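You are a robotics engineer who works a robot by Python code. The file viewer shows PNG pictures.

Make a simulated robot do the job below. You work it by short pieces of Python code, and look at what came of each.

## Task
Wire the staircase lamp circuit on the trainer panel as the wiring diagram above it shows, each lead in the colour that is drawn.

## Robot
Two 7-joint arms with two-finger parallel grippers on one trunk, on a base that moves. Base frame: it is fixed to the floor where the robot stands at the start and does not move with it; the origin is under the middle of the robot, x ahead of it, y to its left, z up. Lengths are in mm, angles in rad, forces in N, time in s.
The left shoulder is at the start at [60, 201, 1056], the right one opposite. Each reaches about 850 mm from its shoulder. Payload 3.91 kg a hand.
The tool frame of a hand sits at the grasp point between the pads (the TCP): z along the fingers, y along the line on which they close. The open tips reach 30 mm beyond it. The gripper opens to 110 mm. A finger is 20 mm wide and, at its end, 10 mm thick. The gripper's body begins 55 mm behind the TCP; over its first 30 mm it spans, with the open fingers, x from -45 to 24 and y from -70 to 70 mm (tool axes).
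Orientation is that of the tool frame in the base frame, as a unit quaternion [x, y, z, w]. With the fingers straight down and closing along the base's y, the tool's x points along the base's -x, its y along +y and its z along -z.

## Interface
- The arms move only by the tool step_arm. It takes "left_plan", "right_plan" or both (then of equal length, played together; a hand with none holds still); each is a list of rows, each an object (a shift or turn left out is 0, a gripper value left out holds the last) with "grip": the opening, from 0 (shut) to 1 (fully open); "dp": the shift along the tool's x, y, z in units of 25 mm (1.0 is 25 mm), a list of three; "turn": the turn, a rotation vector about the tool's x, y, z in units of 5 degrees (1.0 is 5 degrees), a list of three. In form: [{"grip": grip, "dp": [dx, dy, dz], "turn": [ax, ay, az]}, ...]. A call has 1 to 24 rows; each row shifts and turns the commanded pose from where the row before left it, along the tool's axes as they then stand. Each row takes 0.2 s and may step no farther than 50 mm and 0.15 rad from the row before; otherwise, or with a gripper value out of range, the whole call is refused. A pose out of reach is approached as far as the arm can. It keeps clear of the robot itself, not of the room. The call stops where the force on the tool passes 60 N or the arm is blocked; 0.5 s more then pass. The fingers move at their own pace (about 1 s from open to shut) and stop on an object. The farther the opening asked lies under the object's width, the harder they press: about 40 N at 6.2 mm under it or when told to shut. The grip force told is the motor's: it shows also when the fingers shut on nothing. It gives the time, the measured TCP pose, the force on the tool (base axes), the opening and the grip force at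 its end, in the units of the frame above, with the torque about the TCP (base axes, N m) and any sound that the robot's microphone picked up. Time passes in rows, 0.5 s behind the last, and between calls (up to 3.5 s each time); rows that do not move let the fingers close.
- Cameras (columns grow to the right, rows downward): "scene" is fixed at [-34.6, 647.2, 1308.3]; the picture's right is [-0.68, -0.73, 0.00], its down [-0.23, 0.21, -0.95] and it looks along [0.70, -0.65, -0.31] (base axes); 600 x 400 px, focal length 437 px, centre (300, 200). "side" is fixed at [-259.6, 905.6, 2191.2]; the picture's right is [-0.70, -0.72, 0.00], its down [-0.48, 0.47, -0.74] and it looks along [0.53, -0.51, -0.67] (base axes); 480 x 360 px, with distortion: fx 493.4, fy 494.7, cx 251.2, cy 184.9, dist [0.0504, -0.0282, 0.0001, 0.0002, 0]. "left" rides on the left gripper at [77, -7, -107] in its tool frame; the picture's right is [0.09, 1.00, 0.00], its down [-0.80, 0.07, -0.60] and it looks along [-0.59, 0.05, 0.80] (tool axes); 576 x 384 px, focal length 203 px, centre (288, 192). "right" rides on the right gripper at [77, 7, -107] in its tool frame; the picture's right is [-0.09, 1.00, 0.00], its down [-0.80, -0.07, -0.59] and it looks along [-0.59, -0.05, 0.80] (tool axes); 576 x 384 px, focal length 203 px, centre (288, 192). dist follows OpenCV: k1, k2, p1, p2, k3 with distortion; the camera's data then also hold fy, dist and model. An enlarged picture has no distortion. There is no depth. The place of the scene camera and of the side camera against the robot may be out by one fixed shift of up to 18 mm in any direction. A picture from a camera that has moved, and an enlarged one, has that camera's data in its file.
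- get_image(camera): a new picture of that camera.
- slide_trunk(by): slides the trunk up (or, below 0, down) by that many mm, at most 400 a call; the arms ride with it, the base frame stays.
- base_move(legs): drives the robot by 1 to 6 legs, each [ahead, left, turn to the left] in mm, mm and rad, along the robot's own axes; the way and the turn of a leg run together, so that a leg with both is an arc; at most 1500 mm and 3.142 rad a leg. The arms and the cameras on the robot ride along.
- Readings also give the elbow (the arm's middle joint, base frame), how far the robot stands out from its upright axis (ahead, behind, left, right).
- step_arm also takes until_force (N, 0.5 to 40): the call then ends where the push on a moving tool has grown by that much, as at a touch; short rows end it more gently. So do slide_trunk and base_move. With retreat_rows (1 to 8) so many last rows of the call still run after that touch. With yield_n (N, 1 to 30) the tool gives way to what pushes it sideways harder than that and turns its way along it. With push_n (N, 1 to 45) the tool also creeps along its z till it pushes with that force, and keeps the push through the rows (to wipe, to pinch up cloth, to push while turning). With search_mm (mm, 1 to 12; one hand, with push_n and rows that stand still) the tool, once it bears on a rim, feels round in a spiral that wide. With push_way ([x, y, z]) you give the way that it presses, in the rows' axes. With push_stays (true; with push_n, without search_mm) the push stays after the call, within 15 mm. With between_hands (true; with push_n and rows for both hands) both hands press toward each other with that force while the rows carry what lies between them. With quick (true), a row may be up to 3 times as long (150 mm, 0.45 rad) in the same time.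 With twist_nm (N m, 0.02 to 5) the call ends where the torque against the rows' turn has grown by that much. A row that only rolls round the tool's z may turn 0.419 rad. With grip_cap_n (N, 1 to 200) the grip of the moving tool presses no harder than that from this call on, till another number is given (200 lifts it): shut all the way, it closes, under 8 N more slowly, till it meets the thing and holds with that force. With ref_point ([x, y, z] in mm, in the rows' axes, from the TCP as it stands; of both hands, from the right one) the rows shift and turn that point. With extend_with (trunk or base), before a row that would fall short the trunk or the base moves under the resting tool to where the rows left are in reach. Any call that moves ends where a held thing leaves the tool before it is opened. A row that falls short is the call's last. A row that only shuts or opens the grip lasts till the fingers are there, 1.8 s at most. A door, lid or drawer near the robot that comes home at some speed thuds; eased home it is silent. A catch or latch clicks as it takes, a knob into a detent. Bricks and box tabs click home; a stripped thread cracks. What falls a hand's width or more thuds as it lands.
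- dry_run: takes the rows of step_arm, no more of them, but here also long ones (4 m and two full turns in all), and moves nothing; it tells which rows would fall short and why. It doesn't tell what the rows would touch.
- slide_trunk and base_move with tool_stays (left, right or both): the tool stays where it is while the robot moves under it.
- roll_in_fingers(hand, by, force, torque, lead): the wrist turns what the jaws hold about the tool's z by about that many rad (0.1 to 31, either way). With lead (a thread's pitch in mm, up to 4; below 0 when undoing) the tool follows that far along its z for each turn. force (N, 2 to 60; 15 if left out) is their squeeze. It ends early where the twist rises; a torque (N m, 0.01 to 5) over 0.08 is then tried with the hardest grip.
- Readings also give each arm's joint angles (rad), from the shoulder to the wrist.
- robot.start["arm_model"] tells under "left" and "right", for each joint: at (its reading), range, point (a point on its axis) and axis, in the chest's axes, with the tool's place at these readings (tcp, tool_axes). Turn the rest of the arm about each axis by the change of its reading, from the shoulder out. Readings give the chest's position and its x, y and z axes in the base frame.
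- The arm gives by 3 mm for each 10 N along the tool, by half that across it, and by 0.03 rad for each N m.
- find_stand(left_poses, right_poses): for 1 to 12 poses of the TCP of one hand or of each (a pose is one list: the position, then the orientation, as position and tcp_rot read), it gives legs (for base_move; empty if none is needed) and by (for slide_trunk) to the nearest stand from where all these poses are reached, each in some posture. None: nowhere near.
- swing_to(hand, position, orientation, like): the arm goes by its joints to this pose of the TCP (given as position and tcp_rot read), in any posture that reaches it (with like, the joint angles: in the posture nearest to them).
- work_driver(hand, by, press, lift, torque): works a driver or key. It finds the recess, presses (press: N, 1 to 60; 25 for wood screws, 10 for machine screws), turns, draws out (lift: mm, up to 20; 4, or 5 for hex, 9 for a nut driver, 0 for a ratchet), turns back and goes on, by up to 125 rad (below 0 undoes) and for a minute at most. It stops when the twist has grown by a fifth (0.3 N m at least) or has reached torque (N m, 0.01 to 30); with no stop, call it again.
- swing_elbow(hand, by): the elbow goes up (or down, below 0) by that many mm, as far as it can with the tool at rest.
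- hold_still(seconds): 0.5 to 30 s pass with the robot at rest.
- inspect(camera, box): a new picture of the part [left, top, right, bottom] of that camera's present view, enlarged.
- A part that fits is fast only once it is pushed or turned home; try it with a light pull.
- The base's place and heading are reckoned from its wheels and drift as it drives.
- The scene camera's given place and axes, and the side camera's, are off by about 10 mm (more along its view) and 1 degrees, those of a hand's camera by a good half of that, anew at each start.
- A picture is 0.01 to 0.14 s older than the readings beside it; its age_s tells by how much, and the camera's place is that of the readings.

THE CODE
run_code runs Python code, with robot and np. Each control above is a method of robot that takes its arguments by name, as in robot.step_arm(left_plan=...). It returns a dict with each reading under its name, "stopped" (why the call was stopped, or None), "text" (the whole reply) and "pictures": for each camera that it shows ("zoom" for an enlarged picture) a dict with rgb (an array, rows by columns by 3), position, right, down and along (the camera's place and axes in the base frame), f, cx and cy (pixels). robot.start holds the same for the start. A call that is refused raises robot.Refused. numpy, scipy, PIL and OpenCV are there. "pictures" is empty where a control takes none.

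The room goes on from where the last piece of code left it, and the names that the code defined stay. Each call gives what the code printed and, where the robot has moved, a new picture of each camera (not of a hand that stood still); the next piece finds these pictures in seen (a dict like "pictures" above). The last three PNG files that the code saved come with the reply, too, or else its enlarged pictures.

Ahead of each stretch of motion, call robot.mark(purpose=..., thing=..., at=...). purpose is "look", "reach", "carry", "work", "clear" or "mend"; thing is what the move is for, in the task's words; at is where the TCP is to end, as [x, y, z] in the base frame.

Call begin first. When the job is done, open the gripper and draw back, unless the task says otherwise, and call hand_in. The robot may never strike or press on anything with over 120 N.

Request:
begin()

```text
The code runs in /workdir/runs/start0.
clock: 0.0
left_position: [401.4, 192.9, 1218.1]
left_tcp_rot: [0.0, 1.0, 0.0, -0.002]
left_wrist_force: [0.0, 0.4, 0.1]
left_wrist_torque: [0.0, -0.01, 0.03]
left_gripper_width: 110.1
left_gripper_force: 0.0
left_joint angles: [-0.353, 0.159, 0.028, 1.384, -0.333, 1.724, 0.349]
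left_elbow: [111.2, 299.4, 1374.9]
right_position: [425.3, -133.7, 1242.0]
right_tcp_rot: [0.001, 1.0, 0.0, -0.001]
right_wrist_force: [0.0, -0.3, -0.2]
right_wrist_torque: [0.03, 0.02, 0.01]
right_gripper_width: 110.2
right_gripper_force: 0.1
right_joint angles: [-0.354, 0.312, 0.209, 1.19, -0.37, 1.82, 0.497]
right_elbow: [156.9, -278.4, 1368.9]
trunk travel left (down, up): [-500.0, 90.0]
robot x, y, heading: [-1.9, 2.5, 0.002]
stands out: [476.0, 287.0, 372.0, 356.0]
chest position: [1.8, 0.5, 1056.5]
chest axes: [[1.0, 0.0, -0.0015], [0.0, 1.0, -0.0001], [0.0015, 0.0001, 1.0]]
at 0 s; pictures: scene, right, left, side
```

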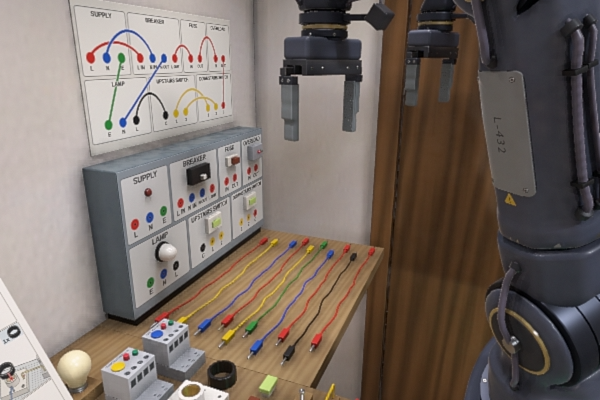

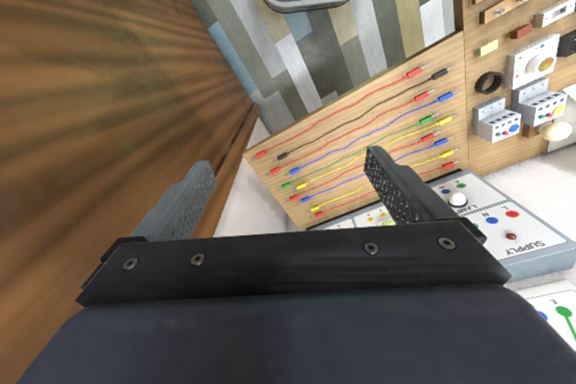

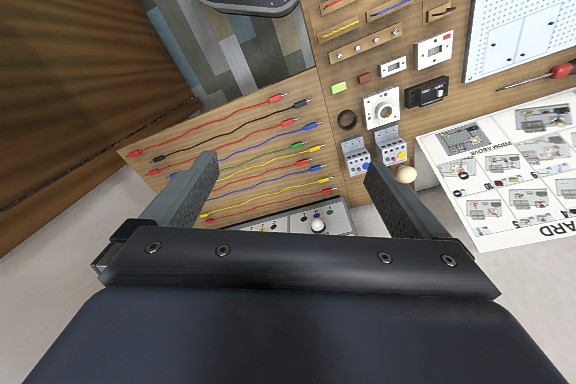

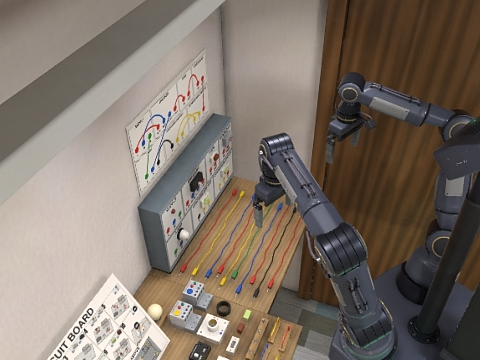

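```python
import pickle
print(robot.start.keys())
print(robot.start['arm_model'])
for k,v in robot.start['pictures'].items():
    print(k,{a:b for a,b in v.items() if a!='rgb'})
r1=robot.inspect(camera='scene',box=[70,0,240,160])
r2=robot.inspect(camera='scene',box=[100,130,280,320])
r3=robot.inspect(camera='scene',box=[140,220,390,380])
print(r1['text'])
print({a:b for a,b in r1['pictures']['zoom'].items() if a!='rgb'}, r1['pictures']['zoom']['rgb'].shape)
```

```text
dict_keys(['stopped', 'text', 'clock', 'left_position', 'left_tcp_rot', 'left_wrist_force', 'left_wrist_torque', 'left_gripper_width', 'left_gripper_force', 'left_joint angles', 'left_elbow', 'right_position', 'right_tcp_rot', 'right_wrist_force', 'right_wrist_torque', 'right_gripper_width', 'right_gripper_force', 'right_joint angles', 'right_elbow', 'trunk travel left (down, up)', 'robot x, y, heading', 'stands out', 'chest position', 'chest axes', 'pictures', 'arm_model'])
{'left': {'at': [-0.35256, 0.15848, 0.0274, 1.38335, -0.33266, 1.72508, 0.34907], 'range': [[-2.25147, 2.25147], [-1.46608, 2.05949], [-2.56563, 2.56563], [0.03491, 2.6529], [-2.86234, 2.86234], [-2.00713, 2.00713], [-3.00197, 3.00197]], 'point': [[58.6, 146.1, -150.9], [58.4, 201.3, 0.3], [73.3, 230.4, 96.3], [108.0, 298.4, 320.3], [200.7, 264.6, 335.8], [397.6, 192.9, 368.8], [397.8, 192.9, 298.8]], 'axis': [[-0.0014, 0.3428, 0.9394], [0.3458, 0.8816, -0.3212], [-0.1468, -0.2873, -0.9466], [0.3711, 0.871, -0.3219], [-0.9282, 0.338, -0.1555], [0.342, 0.9397, 0.0008], [-0.0021, -0.0001, 1.0]], 'slides': [False, False, False, False, False, False, False], 'tcp': [398.0, 192.9, 163.8], 'tool_axes': [[-1.0, 0.0001, -0.0021], [0.0001, 1.0, 0.0001], [0.0021, 0.0001, -1.0]]}, 'right': {'at': [-0.35378, 0.31276, 0.20874, 1.19014, -0.37053, 1.82073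, 0.49812], 'range': [[-2.25147, 2.25147], [-1.46608, 2.05949], [-2.56563, 2.56563], [0.03491, 2.6529], [-2.86234, 2.86234], [-2.00713, 2.00713], [-3.00197, 3.00197]], 'point': [[58.6, -146.3, -150.9], [58.4, -201.5, 0.3], [87.5, -224.5, 94.7], [155.5, -278.0, 314.9], [240.5, -231.9, 339.7], [421.0, -133.7, 392.6], [421.1, -133.7, 322.6]], 'axis': [[0.0014, 0.343, -0.9393], [-0.3469, 0.8812, 0.3213], [0.2872, -0.2263, 0.9308], [-0.5243, 0.776, 0.3505], [0.851, 0.4625, 0.249], [-0.4775, 0.8786, -0.0002], [0.0017, 0.0007, -1.0]], 'slides': [False, False, False, False, False, False, False], 'tcp': [421.3, -133.6, 187.6], 'tool_axes': [[-1.0, 0.0003, -0.0017], [0.0003, 1.0, 0.0007], [0.0017, 0.0007, -1.0]]}}
scene {'position': array([ -34.6,  647.2, 1308.3]), 'right': array([-0.6809, -0.7324,  0.    ]), 'down': array([-0.2276,  0.2116, -0.9505]), 'along': array([ 0.6961, -0.6472, -0.3107]), 'f': 436.9, 'cx': 300.0, 'cy': 200.0, 'age_s': 0.086}
right {'position': array([ 345.9, -125.6, 1348. ]), 'right': array([8.89e-02, 9.96e-01, 8.00e-04]), 'down': array([ 0.801 , -0.072 ,  0.5942]), 'along': array([ 0.5919, -0.0522, -0.8043]), 'f': 202.8, 'cx': 288.0, 'cy': 192.0, 'age_s': 0.083}
left {'position': array([ 324.8,  186.5, 1323.8]), 'right': array([-8.800e-02,  9.961e-01, -4.000e-04]), 'down': array([0.8008, 0.071 , 0.5946]), 'along': array([ 0.5923,  0.052 , -0.8041]), 'f': 202.8, 'cx': 288.0, 'cy': 192.0, 'age_s': 0.083}
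side {'position': array([-259.6,  905.6, 2191.2]), 'right': array([-0.6962, -0.7178,  0.    ]), 'down': array([-0.4836,  0.469 , -0.7391]), 'along': array([ 0.5305, -0.5145, -0.6736]), 'f': 493.4, 'cx': 251.2, 'cy': 184.9, 'fy': 494.7, 'dist': array([ 0.0504, -0.0282,  0.0001,  0.0002,  0.    ]), 'model': 'radial', 'age_s': 0.094}
2.50 times; it has an f, cx and cy of its own
{'position': array([ -34.6,  647.2, 1308.3]), 'right': array([-0.6809, -0.7324,  0.    ]), 'down': array([-0.2276,  0.2116, -0.9505]), 'along': array([ 0.6961, -0.6472, -0.3107]), 'f': 1092.3, 'cx': 662.5, 'cy': 500.0, 'age_s': 0.086} (400, 600, 3)
at 0 s; pictures: 002_zoom.png, 003_zoom.png, 004_zoom.png
```

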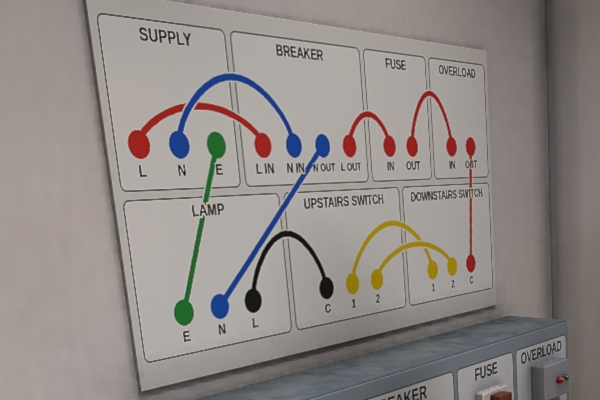

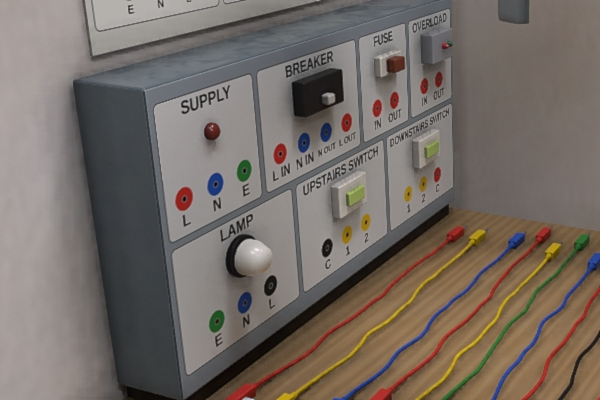

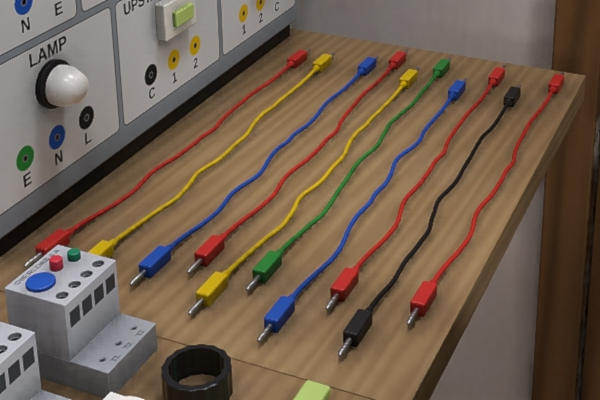

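```python
from PIL import Image
import cv2, os
def save(im,name):
    Image.fromarray(im.astype(np.uint8)).save(name)
z=robot.inspect(camera='scene',box=[155,65,235,135])
z=robot.inspect(camera='side',box=[120,110,260,280])
z=robot.inspect(camera='left',box=[100,60,400,260])
```

```text
at 0 s; pictures: 005_zoom.png, 006_zoom.png, 007_zoom.png
```

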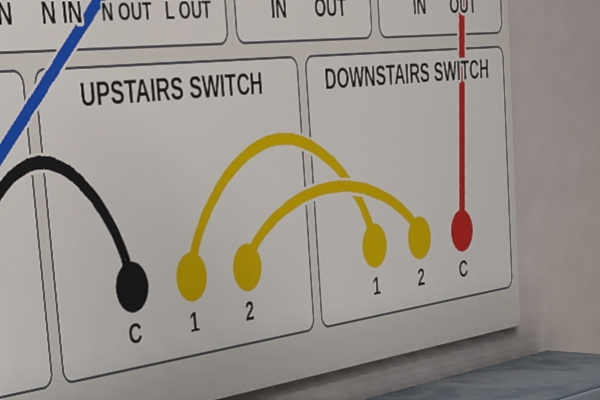

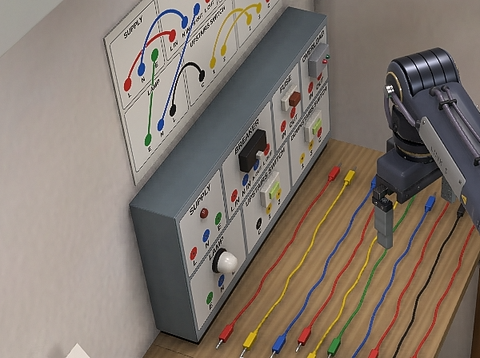

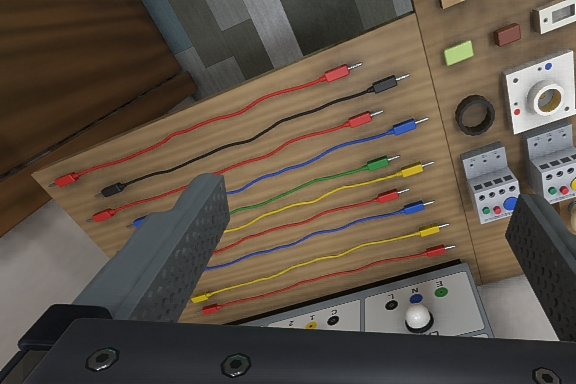

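```python
def zoom(cam,box):
    return robot.inspect(camera=cam,box=box)['pictures']['zoom']
def meta(c): return {a:(np.round(b,4).tolist() if not isinstance(b,str) else b) for a,b in c.items() if a!='rgb'}
def ray(c,u,v):
    x=(u-c['cx'])/c['f']; y=(v-c['cy'])/c.get('fy',c['f'])
    if 'dist' in c:
        K=np.array([[c['f'],0,c['cx']],[0,c['fy'],c['cy']],[0,0,1]])
        x,y=cv2.undistortPoints(np.array([[[u,v]]],float),K,np.array(c['dist']))[0,0]
    d=np.array(c['along'])+x*np.array(c['right'])+y*np.array(c['down'])
    return np.array(c['position'],float),d/np.linalg.norm(d)
def proj(c,P):
    d=np.array(P,float)-np.array(c['position'])
    z=d@np.array(c['along'])
    x=d@np.array(c['right'])/z; y=d@np.array(c['down'])/z
    if 'dist' in c:
        k=c['dist']; r2=x*x+y*y; s=1+k[0]*r2+k[1]*r2*r2; x=x*s;y=y*s
    return np.stack([c['cx']+c['f']*x,c['cy']+c.get('fy',c['f'])*y],-1)
def tri(obs):
    A=np.zeros((3,3));b=np.zeros(3);rs=[]
    for c,u,v in obs:
        o,d=ray(c,u,v);M=np.eye(3)-np.outer(d,d);A+=M;b+=M@o;rs.append((o,M))
    P=np.linalg.solve(A,b)
    return P,[round(float(np.linalg.norm(M@(P-o))),1) for o,M in rs]
Z={}
Z['L1']=zoom('left',[230,80,360,240])
Z['L2']=zoom('left',[105,135,235,235])
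Z['R1']=zoom('right',[400,55,540,250])
for k in Z: print(k,meta(Z[k]),Z[k]['rgb'].shape)
```

```text
L1 {'position': [324.8, 186.5, 1323.8], 'right': [-0.088, 0.9961, -0.0004], 'down': [0.8008, 0.071, 0.5946], 'along': [0.5923, 0.052, -0.8041], 'f': 486.7, 'cx': 271.2, 'cy': 268.8, 'age_s': 0.083} (384, 576, 3)
L2 {'position': [324.8, 186.5, 1323.8], 'right': [-0.088, 0.9961, -0.0004], 'down': [0.8008, 0.071, 0.5946], 'along': [0.5923, 0.052, -0.8041], 'f': 778.7, 'cx': 741.1, 'cy': 218.9, 'age_s': 0.083} (384, 576, 3)
R1 {'position': [345.9, -125.6, 1348.0], 'right': [0.0889, 0.996, 0.0008], 'down': [0.801, -0.072, 0.5942], 'along': [0.5919, -0.0522, -0.8043], 'f': 399.4, 'cx': 8.9, 'cy': 269.8, 'age_s': 0.083} (384, 576, 3)
at 0 s; pictures: 008_zoom.png, 009_zoom.png, 010_zoom.png
```

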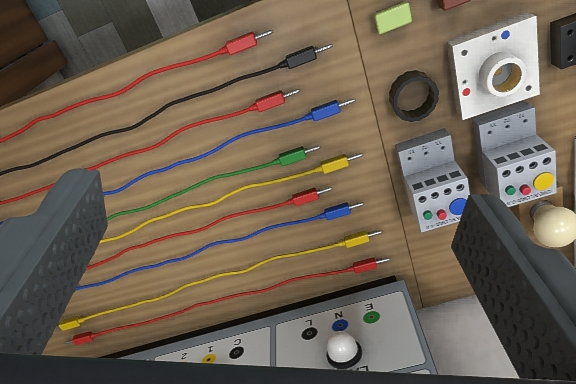

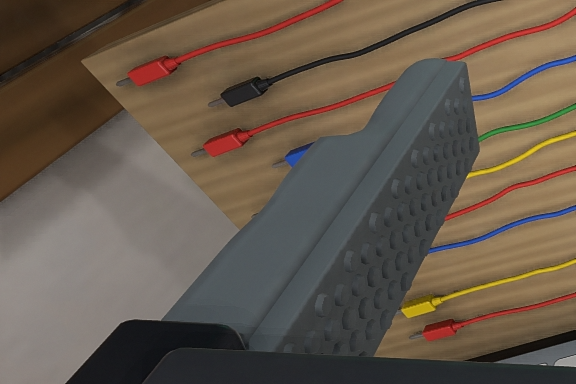

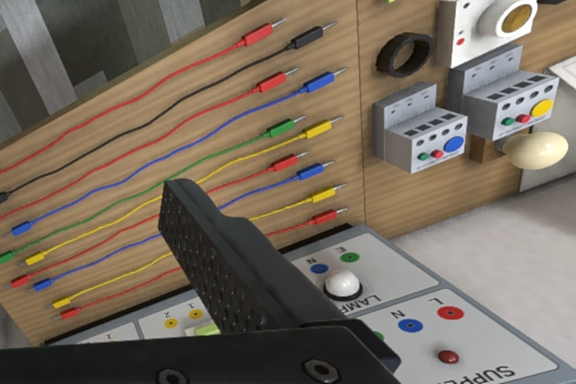

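```python
Z['R2']=zoom('right',[240,135,400,235])
Z['S1']=zoom('scene',[115,175,205,300])
Z['S2']=zoom('scene',[170,140,280,260])
for k in ['R2','S1','S2']: print(k,meta(Z[k]),Z[k]['rgb'].shape)
```

```text
R2 {'position': [345.9, -125.6, 1348.0], 'right': [0.0889, 0.996, 0.0008], 'down': [0.801, -0.072, 0.5942], 'along': [0.5919, -0.0522, -0.8043], 'f': 730.1, 'cx': 172.8, 'cy': 217.2, 'age_s': 0.083} (384, 576, 3)
S1 {'position': [-34.6, 647.2, 1308.3], 'right': [-0.6809, -0.7324, 0.0], 'down': [-0.2276, 0.2116, -0.9505], 'along': [0.6961, -0.6472, -0.3107], 'f': 1398.2, 'cx': 748.0, 'cy': 80.0, 'age_s': 0.086} (400, 600, 3)
S2 {'position': [-34.6, 647.2, 1308.3], 'right': [-0.6809, -0.7324, 0.0], 'down': [-0.2276, 0.2116, -0.9505], 'along': [0.6961, -0.6472, -0.3107], 'f': 1456.5, 'cx': 550.0, 'cy': 200.0, 'age_s': 0.086} (400, 600, 3)
at 0 s; pictures: 011_zoom.png, 012_zoom.png, 013_zoom.png
```

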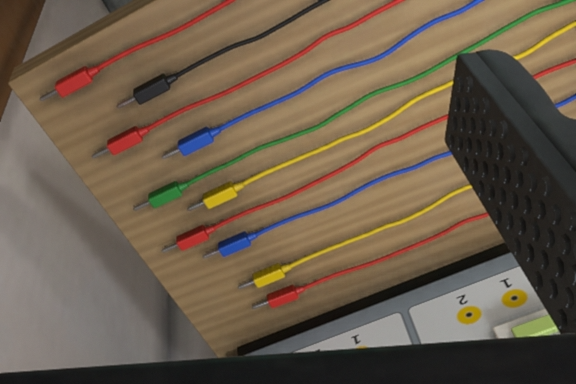

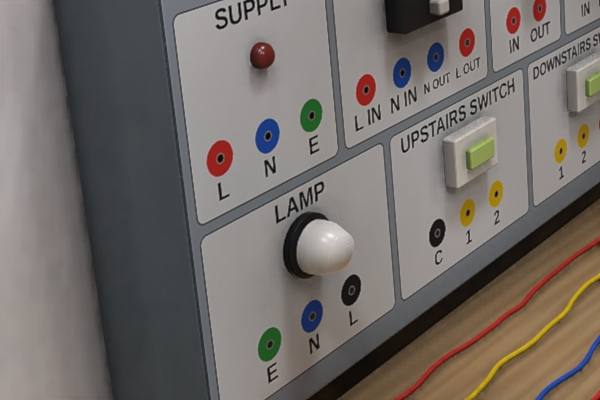

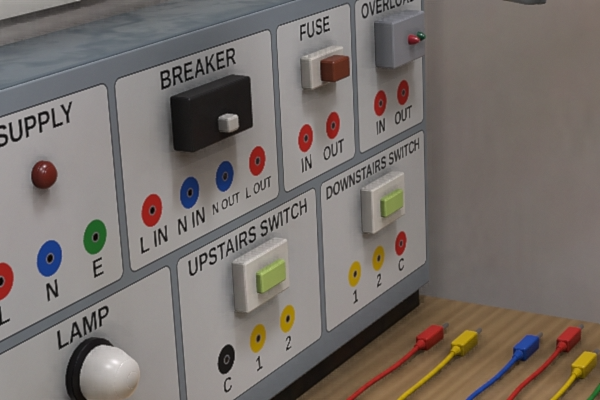

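```python
Z['S3']=zoom('scene',[145,290,335,375])
Z['S4']=zoom('scene',[250,225,390,280])
Z['D1']=zoom('side',[150,190,300,310])
for k in ['S3','S4','D1']: print(k,meta(Z[k]),Z[k]['rgb'].shape)
```

```text
S3 {'position': [-34.6, 647.2, 1308.3], 'right': [-0.6809, -0.7324, 0.0], 'down': [-0.2276, 0.2116, -0.9505], 'along': [0.6961, -0.6472, -0.3107], 'f': 1379.8, 'cx': 489.5, 'cy': -218.4, 'age_s': 0.086} (400, 600, 3)
S4 {'position': [-34.6, 647.2, 1308.3], 'right': [-0.6809, -0.7324, 0.0], 'down': [-0.2276, 0.2116, -0.9505], 'along': [0.6961, -0.6472, -0.3107], 'f': 1872.6, 'cx': 214.3, 'cy': -25.0, 'age_s': 0.086} (400, 600, 3)
D1 {'position': [-259.6, 905.6, 2191.2], 'right': [-0.6962, -0.7178, 0.0], 'down': [-0.4836, 0.469, -0.7391], 'along': [0.5305, -0.5145, -0.6736], 'f': 1482.1, 'cx': 318.3, 'cy': -15.4, 'age_s': 0.094} (358, 480, 3)
at 0 s; pictures: 014_zoom.png, 015_zoom.png, 016_zoom.png
```

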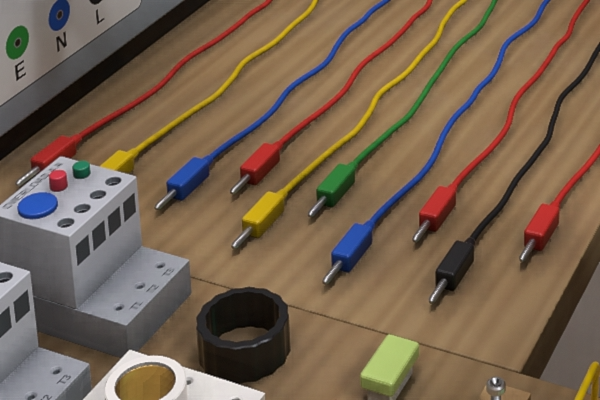

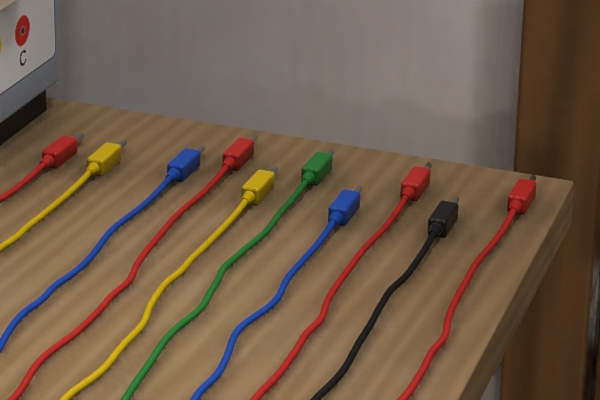

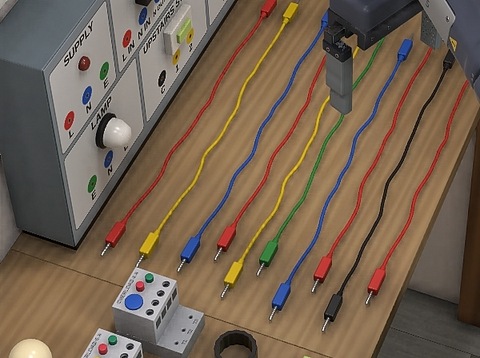

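```python
from scipy.optimize import least_squares
from scipy.spatial.transform import Rotation as Rot
O={}
def add(z,d):
    for k,(u,v) in d.items(): O.setdefault(k,[]).append((z,u,v))
add('S3',{'a0':(55,153),'a2':(188,177),'a3':(260,163),'a4':(263,213),'a5':(335,185),'a6':(352,246),'a7':(437,207),'a8':(455,264),'a9':(541,225)})
add('D1',dict(zip(['a%d'%i for i in range(10)],[(116,234),(149,245),(190,249),(226,237),(234,274),(268,253),(282,295),(323,269),(334,306),(376,280)])))
add('L1',dict(zip(['a%d'%i for i in range(10)],[(365,266),(356,240),(337,211),(305,197),(335,164),(292,156),(325,110),(270,101),(300,57),(241,43)])))
add('R1',dict(zip(['a%d'%i for i in range(10)],[(324,217),(323,196),(311,171),(285,162),(317,127),(281,127),(319,81),(272,81),(307,37),(257,34)])))
add('S4',dict(zip(['b%d'%i for i in range(10)],[(60,151),(105,158),(184,164),(238,154),(258,187),(317,167),(344,207),(415,183),(443,218),(522,195)])))
add('R2',dict(zip(['b%d'%i for i in range(10)],[(283,296),(269,276),(234,244),(192,238),(220,196),(164,195),(196,141),(125,141),(152,89),(73,81)])))
add('L2',{'b0':(439,331),'b1':(417,307),'b7':(223,143),'b8':(241,93),'b9':(149,72),'corner':(82,61)})
add('R2',{'corner':(10,83)}); add('S4',{'corner':(573,182)})
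add('D1',{'b1':(290,12),'b6':(404,48)})
add('S1',{'sL':(219,158),'sN':(267,135),'sE':(311,115),'lE':(269,344),'lN':(312,316),'lL':(351,290),'uC':(437,233),'u1':(468,212),'u2':(496,193),'bLI':(365,89),'bNI':(402,72),'bNO':(435,57),'bLO':(467,42)})
add('S2',{'fI':(305,138),'fO':(332,125),'oI':(380,103),'oO':(403,92),'d1':(355,273),'d2':(378,258),'dC':(401,243)})
add('L1',{'lE':(371,317),'lN':(339,325),'lL':(309,333),'uC':(236,353),'u1':(208,359)})
add('R1',{'lE':(349,257),'lN':(319,268),'sL':(450,313),'sN':(410,325),'u2':(171,323),'u1':(196,314)})
add('R2',{'u1':(514,298),'u2':(469,315)})
add('D1',{'sL':(69,121),'sN':(87,95),'sE':(104,71),'lE':(92,184),'uC':(161,78),'bLI':(127,39)})
camof={'S':0,'D':1,'L':2,'R':3}
def corr(c,p):
    R=Rot.from_rotvec(p[3:6]); d=dict(c)
    d['position']=np.array(c['position'])+p[:3]
    for k in ('right','down','along'): d[k]=R.apply(np.array(c[k]))
    return d
keys=[k for k in O if len(O[k])>=2]
P0={k:tri([(Z[z],u,v) for z,u,v in O[k]]) for k in keys}
def res(x):
    cp=x[:24].reshape(4,6); r=[]
    cs={z:corr(Z[z],cp[camof[z[0]]]) for z in Z}
    for i,k in enumerate(keys):
        P=x[24+3*i:27+3*i]
        for z,u,v in O[k]: r+=list((proj(cs[z],P)-[u,v])/1.0)
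    for j in range(4):
        s=(12,0.012) if j<2 else (3.5,0.006)
        r+=list(cp[j,:3]/s[0])+list(cp[j,3:]/s[1])
    return np.array(r)
x0=np.concatenate([np.zeros(24)]+[P0[k][0] for k in keys])
sol=least_squares(res,x0,x_scale='jac')
CP=sol.x[:24].reshape(4,6); print(np.round(CP,4), np.sqrt(np.mean(sol.fun**2)))
PT={k:sol.x[24+3*i:27+3*i] for i,k in enumerate(keys)}
for k in keys: print(k,np.round(PT[k],1),np.round(P0[k][0],1),P0[k][1])
```

```text
[[-7.08660e+00  2.83270e+00 -1.17891e+01 -9.10000e-03  1.00000e-03
  -5.30000e-03]
 [-2.85130e+00  1.26330e+00 -4.03120e+00  2.30000e-03 -3.00000e-03
   7.10000e-03]
 [-3.02210e+00 -1.57690e+00  1.93220e+00 -1.90000e-03  1.20000e-03
  -1.01000e-02]
 [ 3.86770e+00  1.22860e+00 -5.86400e-01  5.50000e-03  1.20000e-03
   5.20000e-03]] 0.3982007148282106
a0 [684.8 333.5 812.4] [682.9 332.1 818.8] [12.5, 9.7, 6.7, 9.1]
a2 [607.4 285.9 812. ] [606.1 284.4 818.4] [12.2, 9.2, 5.2, 7.6]
a3 [591.2 245.  811.7] [590.2 243.7 818.2] [11.8, 9.6, 5.6, 7.6]
a4 [546.3 273.1 812. ] [545.5 271.3 818.1] [12.4, 9.7, 5.8, 8.5]
a5 [541.5 224.7 811.2] [541.  223.2 817.2] [12.0, 9.8, 5.3, 7.3]
a6 [487.3 253.7 811.9] [487.1 251.7 817.9] [12.0, 9.9, 5.2, 7.1]
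a7 [482.  195.1 812.2] [482.1 193.6 817.7] [11.8, 10.6, 5.7, 6.7]
a8 [436.8 221.6 811.6] [437.2 219.6 817.3] [11.5, 10.2, 5.2, 6.3]
a9 [428.7 162.4 812.1] [429.4 160.8 817.2] [11.4, 10.3, 5.8, 6.5]
a1 [646.5 316.4 812.2] [641.3 311.1 819. ] [5.3, 8.3, 5.5]
b0 [849.1 -53.4 812. ] [861.1 -52.8 807.3] [9.5, 9.4, 5.7]
b1 [820.2 -67.7 812.4] [819.7 -67.5 816.3] [13.0, 7.1, 9.5, 14.7]
b2 [779.2 -99.6 811.8] [ 789.6 -102.   809.2] [9.2, 9.2]
b3 [ 769.4 -138.4  810.7] [ 779.8 -141.3  808. ] [9.2, 9.2]
b4 [ 722.8 -110.5  811.4] [ 731.8 -112.6  809.8] [8.6, 8.6]
b5 [ 718.2 -159.8  811.6] [ 727.2 -162.5  809.6] [9.5, 9.5]
b6 [ 664.9 -127.9  811.9] [ 664.2 -131.5  816.1] [15.4, 4.4, 11.4]
b7 [ 659.6 -187.9  811.6] [ 668.2 -188.4  808.5] [9.1, 10.2, 4.6]
b8 [ 613.7 -160.5  812.3] [ 620.9 -160.1  810.5] [8.8, 10.4, 4.2]
b9 [ 601.8 -222.2  812.2] [ 609.3 -222.5  809.9] [9.1, 11.5, 4.9]
corner [ 601.4 -274.2  805. ] [ 609.4 -275.4  802.2] [5.8, 11.3, 9.1]
sL [ 704.6  358.5 1009.1] [ 703.4  354.7 1014.2] [12.8, 6.3, 7.9]
sN [ 721.1  322.  1009.5] [ 719.7  318.3 1014.6] [13.1, 6.6, 8.1]
sE [ 737.5  285.9 1009.5] [ 719.   293.3 1029.8] [8.7, 8.7]
lE [714.4 337.4 879. ] [711.5 335.8 885.4] [12.9, 6.0, 9.0, 9.2]
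lN [730.6 300.9 879.2] [735.1 303.9 880.1] [10.2, 4.7, 8.6]
lL [746.7 265.1 879.7] [743.4 272.5 890.8] [5.2, 5.2]
uC [789.8 174.2 879.3] [772.1 182.6 900. ] [10.9, 1.4, 9.9]
u1 [805.5 137.8 880.1] [813.7 139.5 876.2] [12.0, 6.0, 5.6, 6.0]
u2 [822.7 101.6 880.4] [830.7 100.7 877.6] [11.5, 6.0, 5.6]
bLI [ 759.1  237.1 1010.6] [ 741.4  244.6 1029.7] [9.6, 9.6]
at 0 s; pictures: none, as the robot has not moved
```

```python
def C(z): return corr(Z[z],CP[camof[z[0]]])
S=np.array([PT[k] for k in ['sL','sN','sE','lE','lN','lL','uC','u1','u2','bLI']])
m=S.mean(0); u,s,vt=np.linalg.svd((S-m)[:,:2]); nv=vt[1]*np.sign(vt[1][0])
PHI=np.arctan2(nv[1],nv[0]); print(np.degrees(PHI))
Nn=np.array([np.cos(PHI),np.sin(PHI),0]);Tt=np.array([-np.sin(PHI),np.cos(PHI),0]);Up=np.array([0,0,1.])
RW=np.stack([Nn,Tt,Up],1)
def toP(P): return np.array(P)@RW
def toB(p): return RW@np.array(p,float)
NF=m@Nn
def hit(c,u,v,ax,val):
    o,d=ray(c,u,v); o=toP(o);d=toP(d); return o+d*(val-o[ax])/d[ax]
SK={}
for k in O:
    if k[0] in 'ab' and k[1].isdigit() or k=='corner': print(k,np.round(toP(PT[k]),1)); continue
    z,u,v=[o for o in O[k] if o[0][0]=='S'][0]
    SK[k]=hit(C(z),u,v,0,NF); print(k,np.round(SK[k],1))
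Z['D2']=zoom('side',[240,160,480,360])
Z['S5']=zoom('scene',[260,0,470,150])
Z['D3']=zoom('side',[235,60,395,240])
```

```text
24.689595455622918
a0 [761.5  17.  812.4]
a2 [671.3   6.1 812. ]
a3 [639.5 -24.4 811.7]
a4 [610.4  20.  812. ]
a5 [585.9 -22.  811.2]
a6 [548.7  26.9 811.9]
a7 [519.5 -24.1 812.2]
a8 [489.4  18.9 811.6]
a9 [457.4 -31.5 812.1]
a1 [719.6  17.4 812.2]
b0 [ 749.2 -403.2  812. ]
b1 [ 717.  -404.1  812.4]
b2 [ 666.4 -416.   811.8]
b3 [ 641.3 -447.1  810.7]
b4 [ 610.6 -402.3  811.4]
b5 [ 585.9 -445.2  811.6]
b6 [ 550.7 -394.   811.9]
b7 [ 520.8 -446.3  811.6]
b8 [ 490.5 -402.1  812.3]
b9 [ 454.  -453.2  812.2]
corner [ 431.9 -500.3  805. ]
sL [ 789.6   31.8 1009.4]
sN [ 789.6   -8.4 1009.8]
sE [ 789.6  -48.4 1009.5]
lE [789.6   8.5 879.6]
lN [789.6 -31.8 879.3]
lL [789.6 -71.4 879.5]
uC [ 789.6 -170.9  879.8]
u1 [ 789.6 -211.6  880.2]
u2 [ 789.6 -250.9  880.7]
bLI [ 789.6 -102.6 1010.2]
bNI [ 789.6 -143.2 1010.1]
bNO [ 789.6 -182.2 1009.9]
bLO [ 789.6 -222.9 1010. ]
fI [ 789.6 -286.5 1010.2]
fO [ 789.6 -325.8 1010.6]
oI [ 789.6 -402.2 1010.5]
oO [ 789.6 -442.1 1010.8]
d1 [ 789.6 -352.5  881. ]
d2 [ 789.6 -391.   880.9]
dC [ 789.6 -431.9  880.8]
at 0 s; pictures: 017_zoom.png, 018_zoom.png, 019_zoom.png
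```

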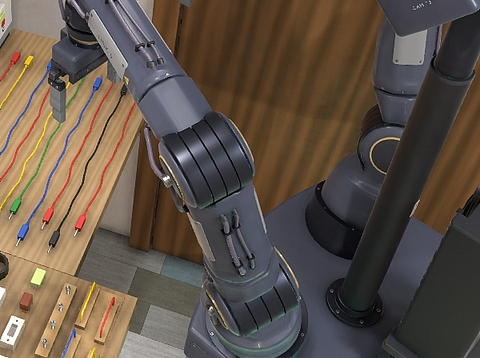

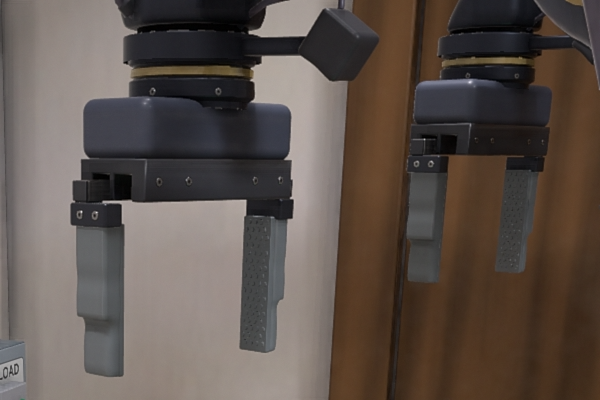

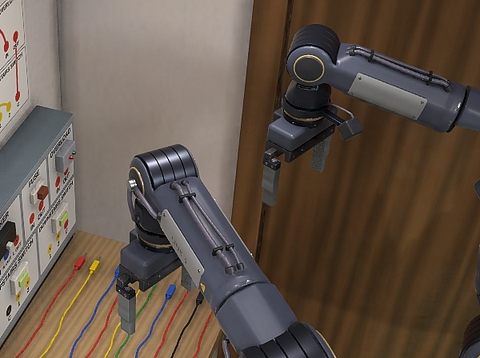

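```python
for uv in [(130,245),(150,251),(154,248),(200,262),(100,227),(128,235)]: print('floor',uv,np.round(hit(C('D2'),*uv,2,0)))
for uv in [(140,113),(80,262),(138,298),(120,350),(78,275)]: print('bench',uv,np.round(hit(C('D2'),*uv,2,805)))
st=robot.start
def pose(r,h): return np.array(r[h+'_position'],float),Rot.from_quat(r[h+'_tcp_rot'])
from PIL import ImageDraw
def draw(c,lines,name,sc=2,pts=()):
    im=Image.fromarray(c['rgb'].astype(np.uint8)); im=im.resize((im.width*sc,im.height*sc),Image.BICUBIC); d=ImageDraw.Draw(im)
    for L in lines:
        q=proj(c,np.array(L))*sc
        d.line([tuple(x) for x in q],fill=(0,255,0),width=1)
    for P in pts:
        q=proj(c,P)*sc; d.line([(q[0]-5,q[1]),(q[0]+5,q[1])],fill=(255,0,255)); d.line([(q[0],q[1]-5),(q[0],q[1]+5)],fill=(255,0,255))
    im.save(name)
def boxl(lo,hi):
    L=[]
    for a in range(3):
        o=[i for i in range(3) if i!=a]
        for s1 in (0,1):
            for s2 in (0,1):
                p=np.zeros(3);p[o[0]]=(lo,hi)[s1][o[0]];p[o[1]]=(lo,hi)[s2][o[1]]
                q=p.copy();p[a]=lo[a];q[a]=hi[a];L.append([p,q])
    return np.array(L)
L=[]
for h in ('left','right'):
    p,R=pose(st,h)
    for lo,hi in [((-10,55,-55),(10,65,30)),((-10,-65,-55),(10,-55,30)),((-45,-70,-85),(24,70,-55))]:
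        L+=[R.apply(l)+p for l in boxl(lo,hi)]
draw(C('S5'),L,'o1.png',2,[st['pictures']['left']['position'],pose(st,'left')[0]])
draw(C('D3'),L,'o2.png',2,[st['pictures']['right']['position'],pose(st,'right')[0]])
```

```text
floor (130, 245) [ 482. -579.    0.]
floor (150, 251) [ 421. -580.    0.]
floor (154, 248) [ 413. -594.    0.]
floor (200, 262) [ 277. -597.    0.]
floor (100, 227) [ 584. -607.    0.]
floor (128, 235) [ 498. -610.    0.]
bench (140, 113) [ 437. -349.  805.]
bench (80, 262) [429.  46. 805.]
bench (138, 298) [309.  79. 805.]
bench (120, 350) [308. 184. 805.]
bench (78, 275) [423.  73. 805.]
at 0 s; pictures: o1.png, o2.png
```

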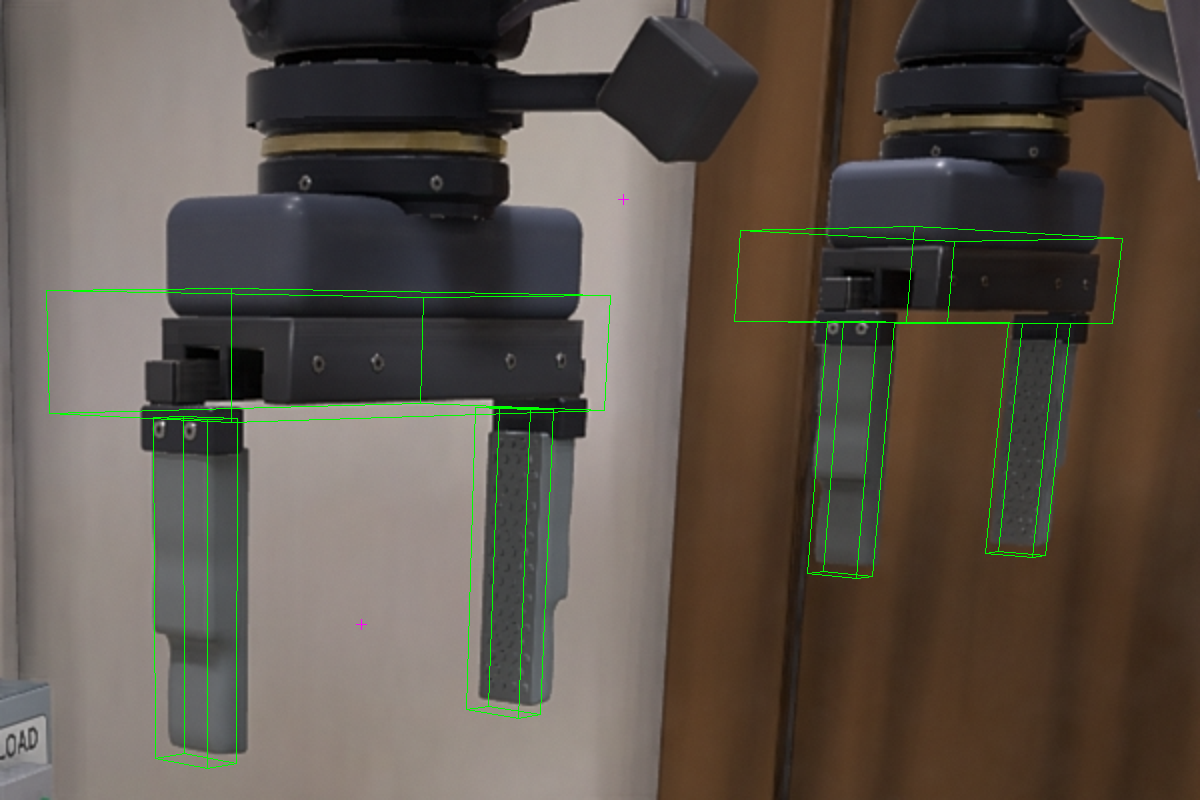

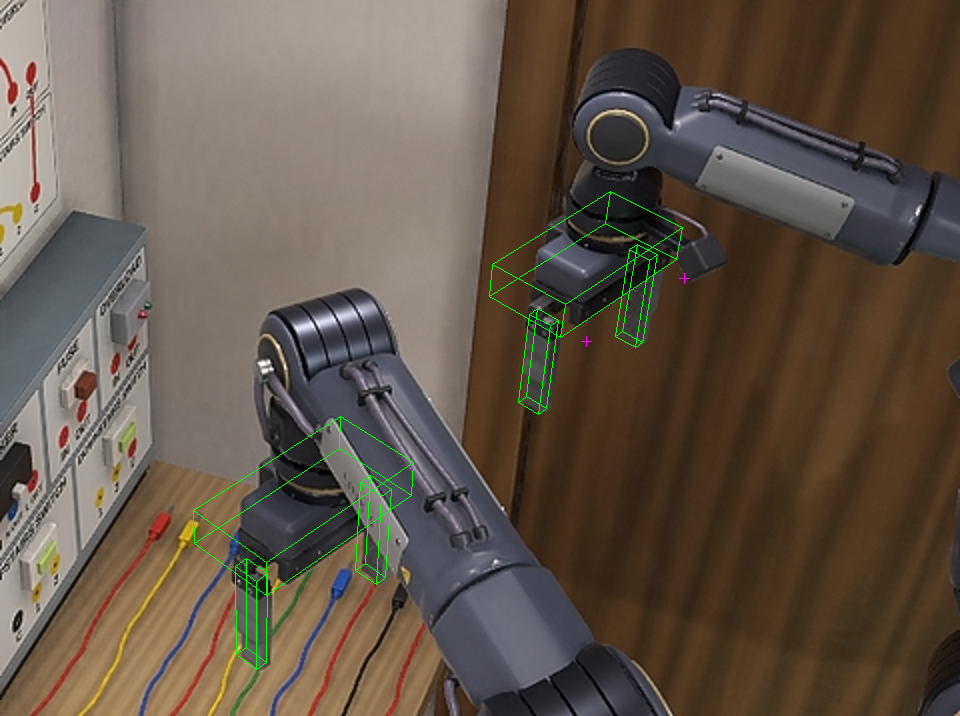

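```python
print('bulb tip',np.round(hit(C('S1'),354,247,1,-31.8)),'ring top',np.round(hit(C('S1'),312,212,0,NF)),'ring bot',np.round(hit(C('S1'),297,278,0,NF)), 'bulb bot',np.round(hit(C('S1'),325,274,1,-31.8)))
Z['S6']=zoom('scene',[185,150,275,245])
Z['S7']=zoom('scene',[240,315,340,375])
Z['L3']=zoom('left',[265,88,335,135])
for k in ['S6','S7','L3']: print(k,meta(Z[k]),Z[k]['rgb'].shape)
```

```text
bulb tip [752. -32. 934.] ring top [790. -41. 947.] ring bot [790. -22. 910.] bulb bot [776. -32. 911.]
S6 {'position': [-34.6, 647.2, 1308.3], 'right': [-0.6809, -0.7324, 0.0], 'down': [-0.2276, 0.2116, -0.9505], 'along': [0.6961, -0.6472, -0.3107], 'f': 1839.7, 'cx': 594.7, 'cy': 210.5, 'age_s': 0.086} (400, 600, 3)
S7 {'position': [-34.6, 647.2, 1308.3], 'right': [-0.6809, -0.7324, 0.0], 'down': [-0.2276, 0.2116, -0.9505], 'along': [0.6961, -0.6472, -0.3107], 'f': 2621.6, 'cx': 360.0, 'cy': -670.0, 'age_s': 0.086} (400, 600, 3)
L3 {'position': [324.8, 186.5, 1323.8], 'right': [-0.088, 0.9961, -0.0004], 'down': [0.8008, 0.071, 0.5946], 'along': [0.5923, 0.052, -0.8041], 'f': 1656.9, 'cx': 190.0, 'cy': 849.7, 'age_s': 0.083} (384, 576, 3)
at 0 s; pictures: 020_zoom.png, 021_zoom.png, 022_zoom.png
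```

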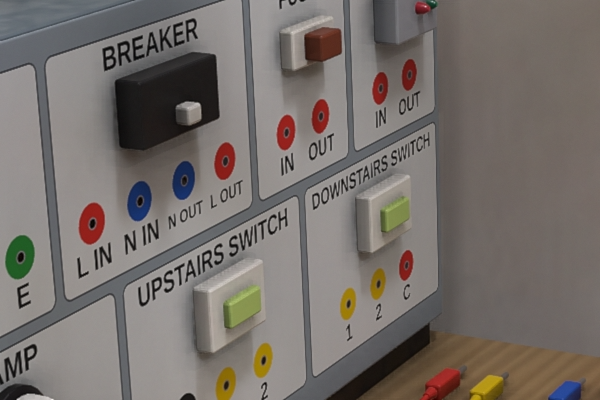

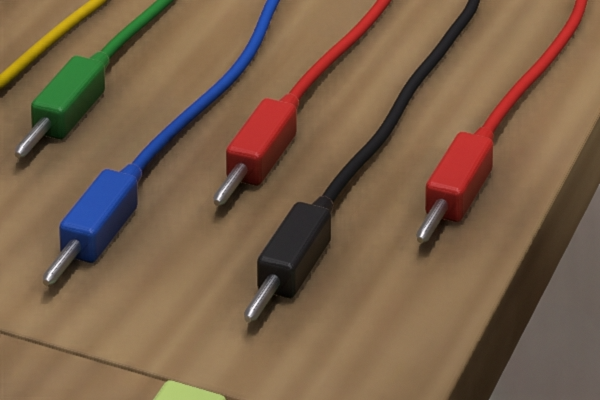

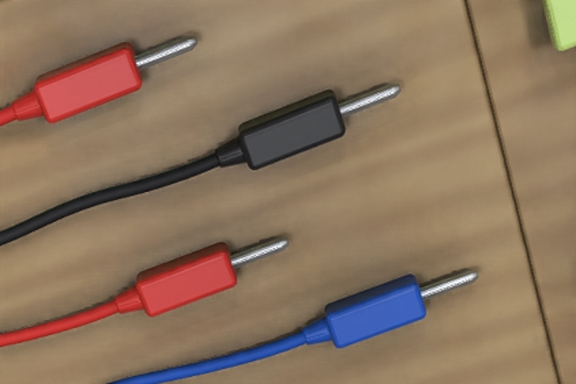

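```python
c=C('L3')
for nm,uv in dict(tip=(400,89),base=(341,108),back=(243,148),relief=(218,157),e1=(331,91),e2=(345,132)).items(): print(nm,np.round(hit(c,*uv,2,812),1))
c=C('S6')
for nm,uv in dict(brk_tl=(116,80),brk_bl=(120,149),sw_tl=(194,288),sw_bl=(198,350),fu_tl=(280,30),fu_bl=(282,69),ov_bl=(375,42)).items(): print(nm,np.round(hit(c,*uv,0,NF),1))
print('brk front',np.round(hit(c,136,150,1,hit(c,120,149,0,NF)[1])), 'toggle',np.round(hit(c,191,115,1,-163)),'rocker',np.round(hit(c,245,308,1,-211)),'fuse',np.round(hit(c,329,45,1,-306)),'ovl',np.round(hit(c,388,44,1,hit(c,375,42,0,NF)[1])),np.round(hit(c,428,9,1,-412)))
c=C('S3')
print('relay top',[np.round(tri([(c,*a),(C('D1'),*b)])[0]@RW) for a,b in [((38,204),(134,300)),((82,166),(149,277))]])
def plugl(P,ax,up=Up,L=30,W=13,pin=18):
    ax=np.array(ax)/np.linalg.norm(ax); y=np.cross(up,ax);y/=np.linalg.norm(y);z=np.cross(ax,y);M=np.stack([ax,y,z],1)
    out=[l@M.T+P for l in boxl((-L/2,-W/2,-W/2),(L/2,W/2,W/2))]
    out.append(np.array([[L/2,0,0],[L/2+pin,0,0]])@M.T+P)
    return out
L=sum([plugl(PT['a%d'%i],Tt) for i in range(10)],[])
draw(C('S7'),L,'o1.png');draw(C('L3'),L,'o2.png')
```

```text
tip [490.3  52.3 812. ]
base [489.3  34.9 812. ]
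back [489.9   4.7 812. ]
relief [489.7  -3.1 812. ]
e1 [484.   33.5 812. ]
e2 [496.   34.1 812. ]
brk_tl [ 789.6 -131.1 1076.3]
brk_bl [ 789.6 -130.2 1040.8]
sw_tl [ 789.6 -186.1  947.2]
sw_bl [ 789.6 -186.2  910.7]
fu_tl [ 789.6 -285.9 1071.2]
fu_bl [ 789.6 -286.2 1048.2]
ov_bl [ 789.6 -397.4 1041.4]
brk front [ 780. -130. 1041.] toggle [ 769. -163. 1053.] rocker [ 774. -211.  929.] fuse [ 769. -306. 1060.] ovl [ 780. -397. 1041.] [ 759. -412. 1062.]
relay top [array([676., 128., 870.]), array([673.,  98., 875.])]
at 0 s; pictures: o1.png, o2.png
```

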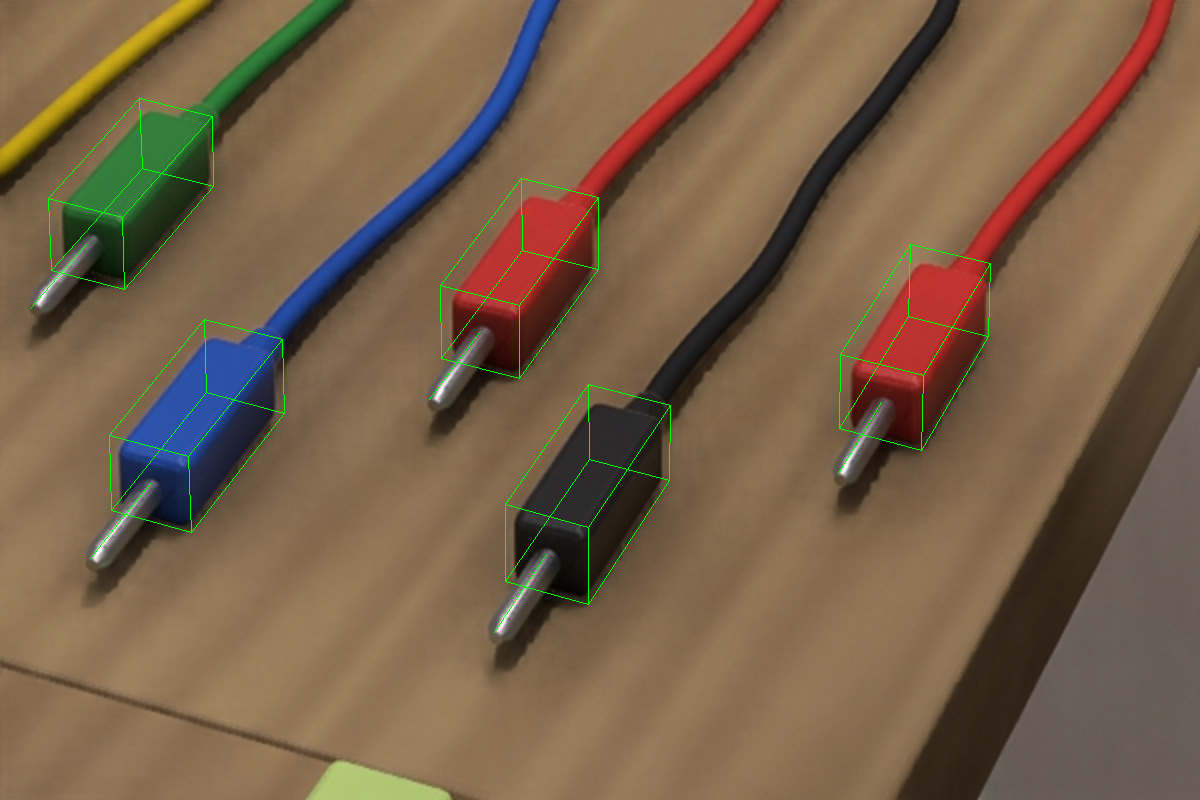

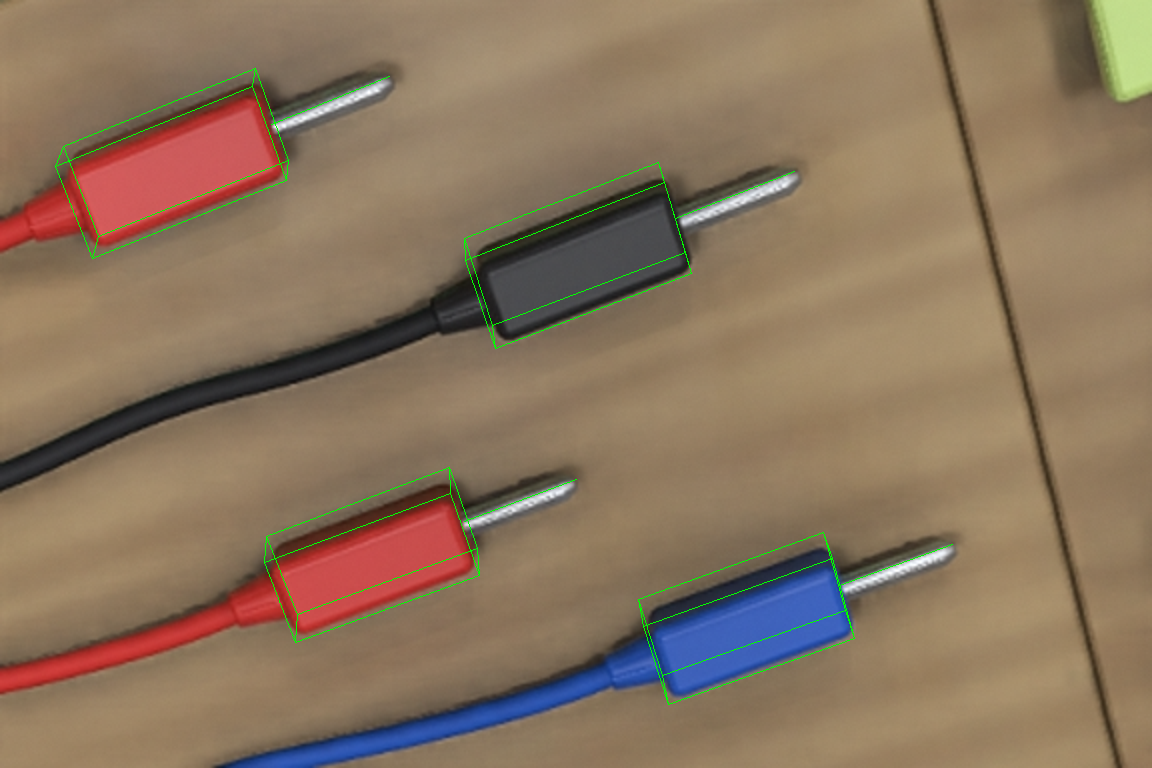

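```python
Z['L4']=zoom('left',[130,0,430,130])
Z['R4']=zoom('right',[180,0,480,150])
Z['D4']=zoom('side',[300,200,480,360])
cl=corr(st['pictures']['left'],CP[2]); cr=corr(st['pictures']['right'],CP[3])
for z in (100,200,300,400):
    print(z,[np.round(toB(hit(cl,u,v,2,z))[:2]) for u,v in [(200,2),(225,13),(275,17),(298,3)]],[np.round(toB(hit(cr,u,v,2,z))[:2]) for u,v in [(266,3),(285,12),(345,3)]])
cd=C('D2')
for uv in [(265,213),(312,185),(445,240),(187,350)]: print(uv,[np.round(toB(hit(cd,*uv,2,z))) for z in (780,820,860)])
```

```text
100 [array([ 208., -219.]), array([ 237., -112.]), array([233., 115.]), array([178., 216.])] [array([ 198., -204.]), array([ 235., -121.]), array([228., 153.])]
200 [array([ 218., -186.]), array([244., -88.]), array([240., 121.]), array([189., 213.])] [array([ 210., -197.]), array([ 245., -121.]), array([237., 131.])]
300 [array([ 227., -153.]), array([251., -64.]), array([247., 127.]), array([201., 211.])] [array([ 222., -191.]), array([ 254., -121.]), array([247., 109.])]
400 [array([ 236., -120.]), array([258., -39.]), array([255., 132.]), array([213., 208.])] [array([ 234., -185.]), array([ 263., -122.]), array([257.,  86.])]
(265, 213) [array([ 212., -129.,  780.]), array([ 198., -100.,  820.]), array([185., -70., 860.])]
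(312, 185) [array([ 188., -253.,  780.]), array([ 175., -220.,  820.]), array([ 162., -187.,  860.])]
(445, 240) [array([ -61., -322.,  780.]), array([ -66., -287.,  820.]), array([ -72., -252.,  860.])]
(187, 350) [array([133., 203., 780.]), array([121., 223., 820.]), array([110., 243., 860.])]
at 0 s; pictures: 023_zoom.png, 024_zoom.png, 025_zoom.png
```

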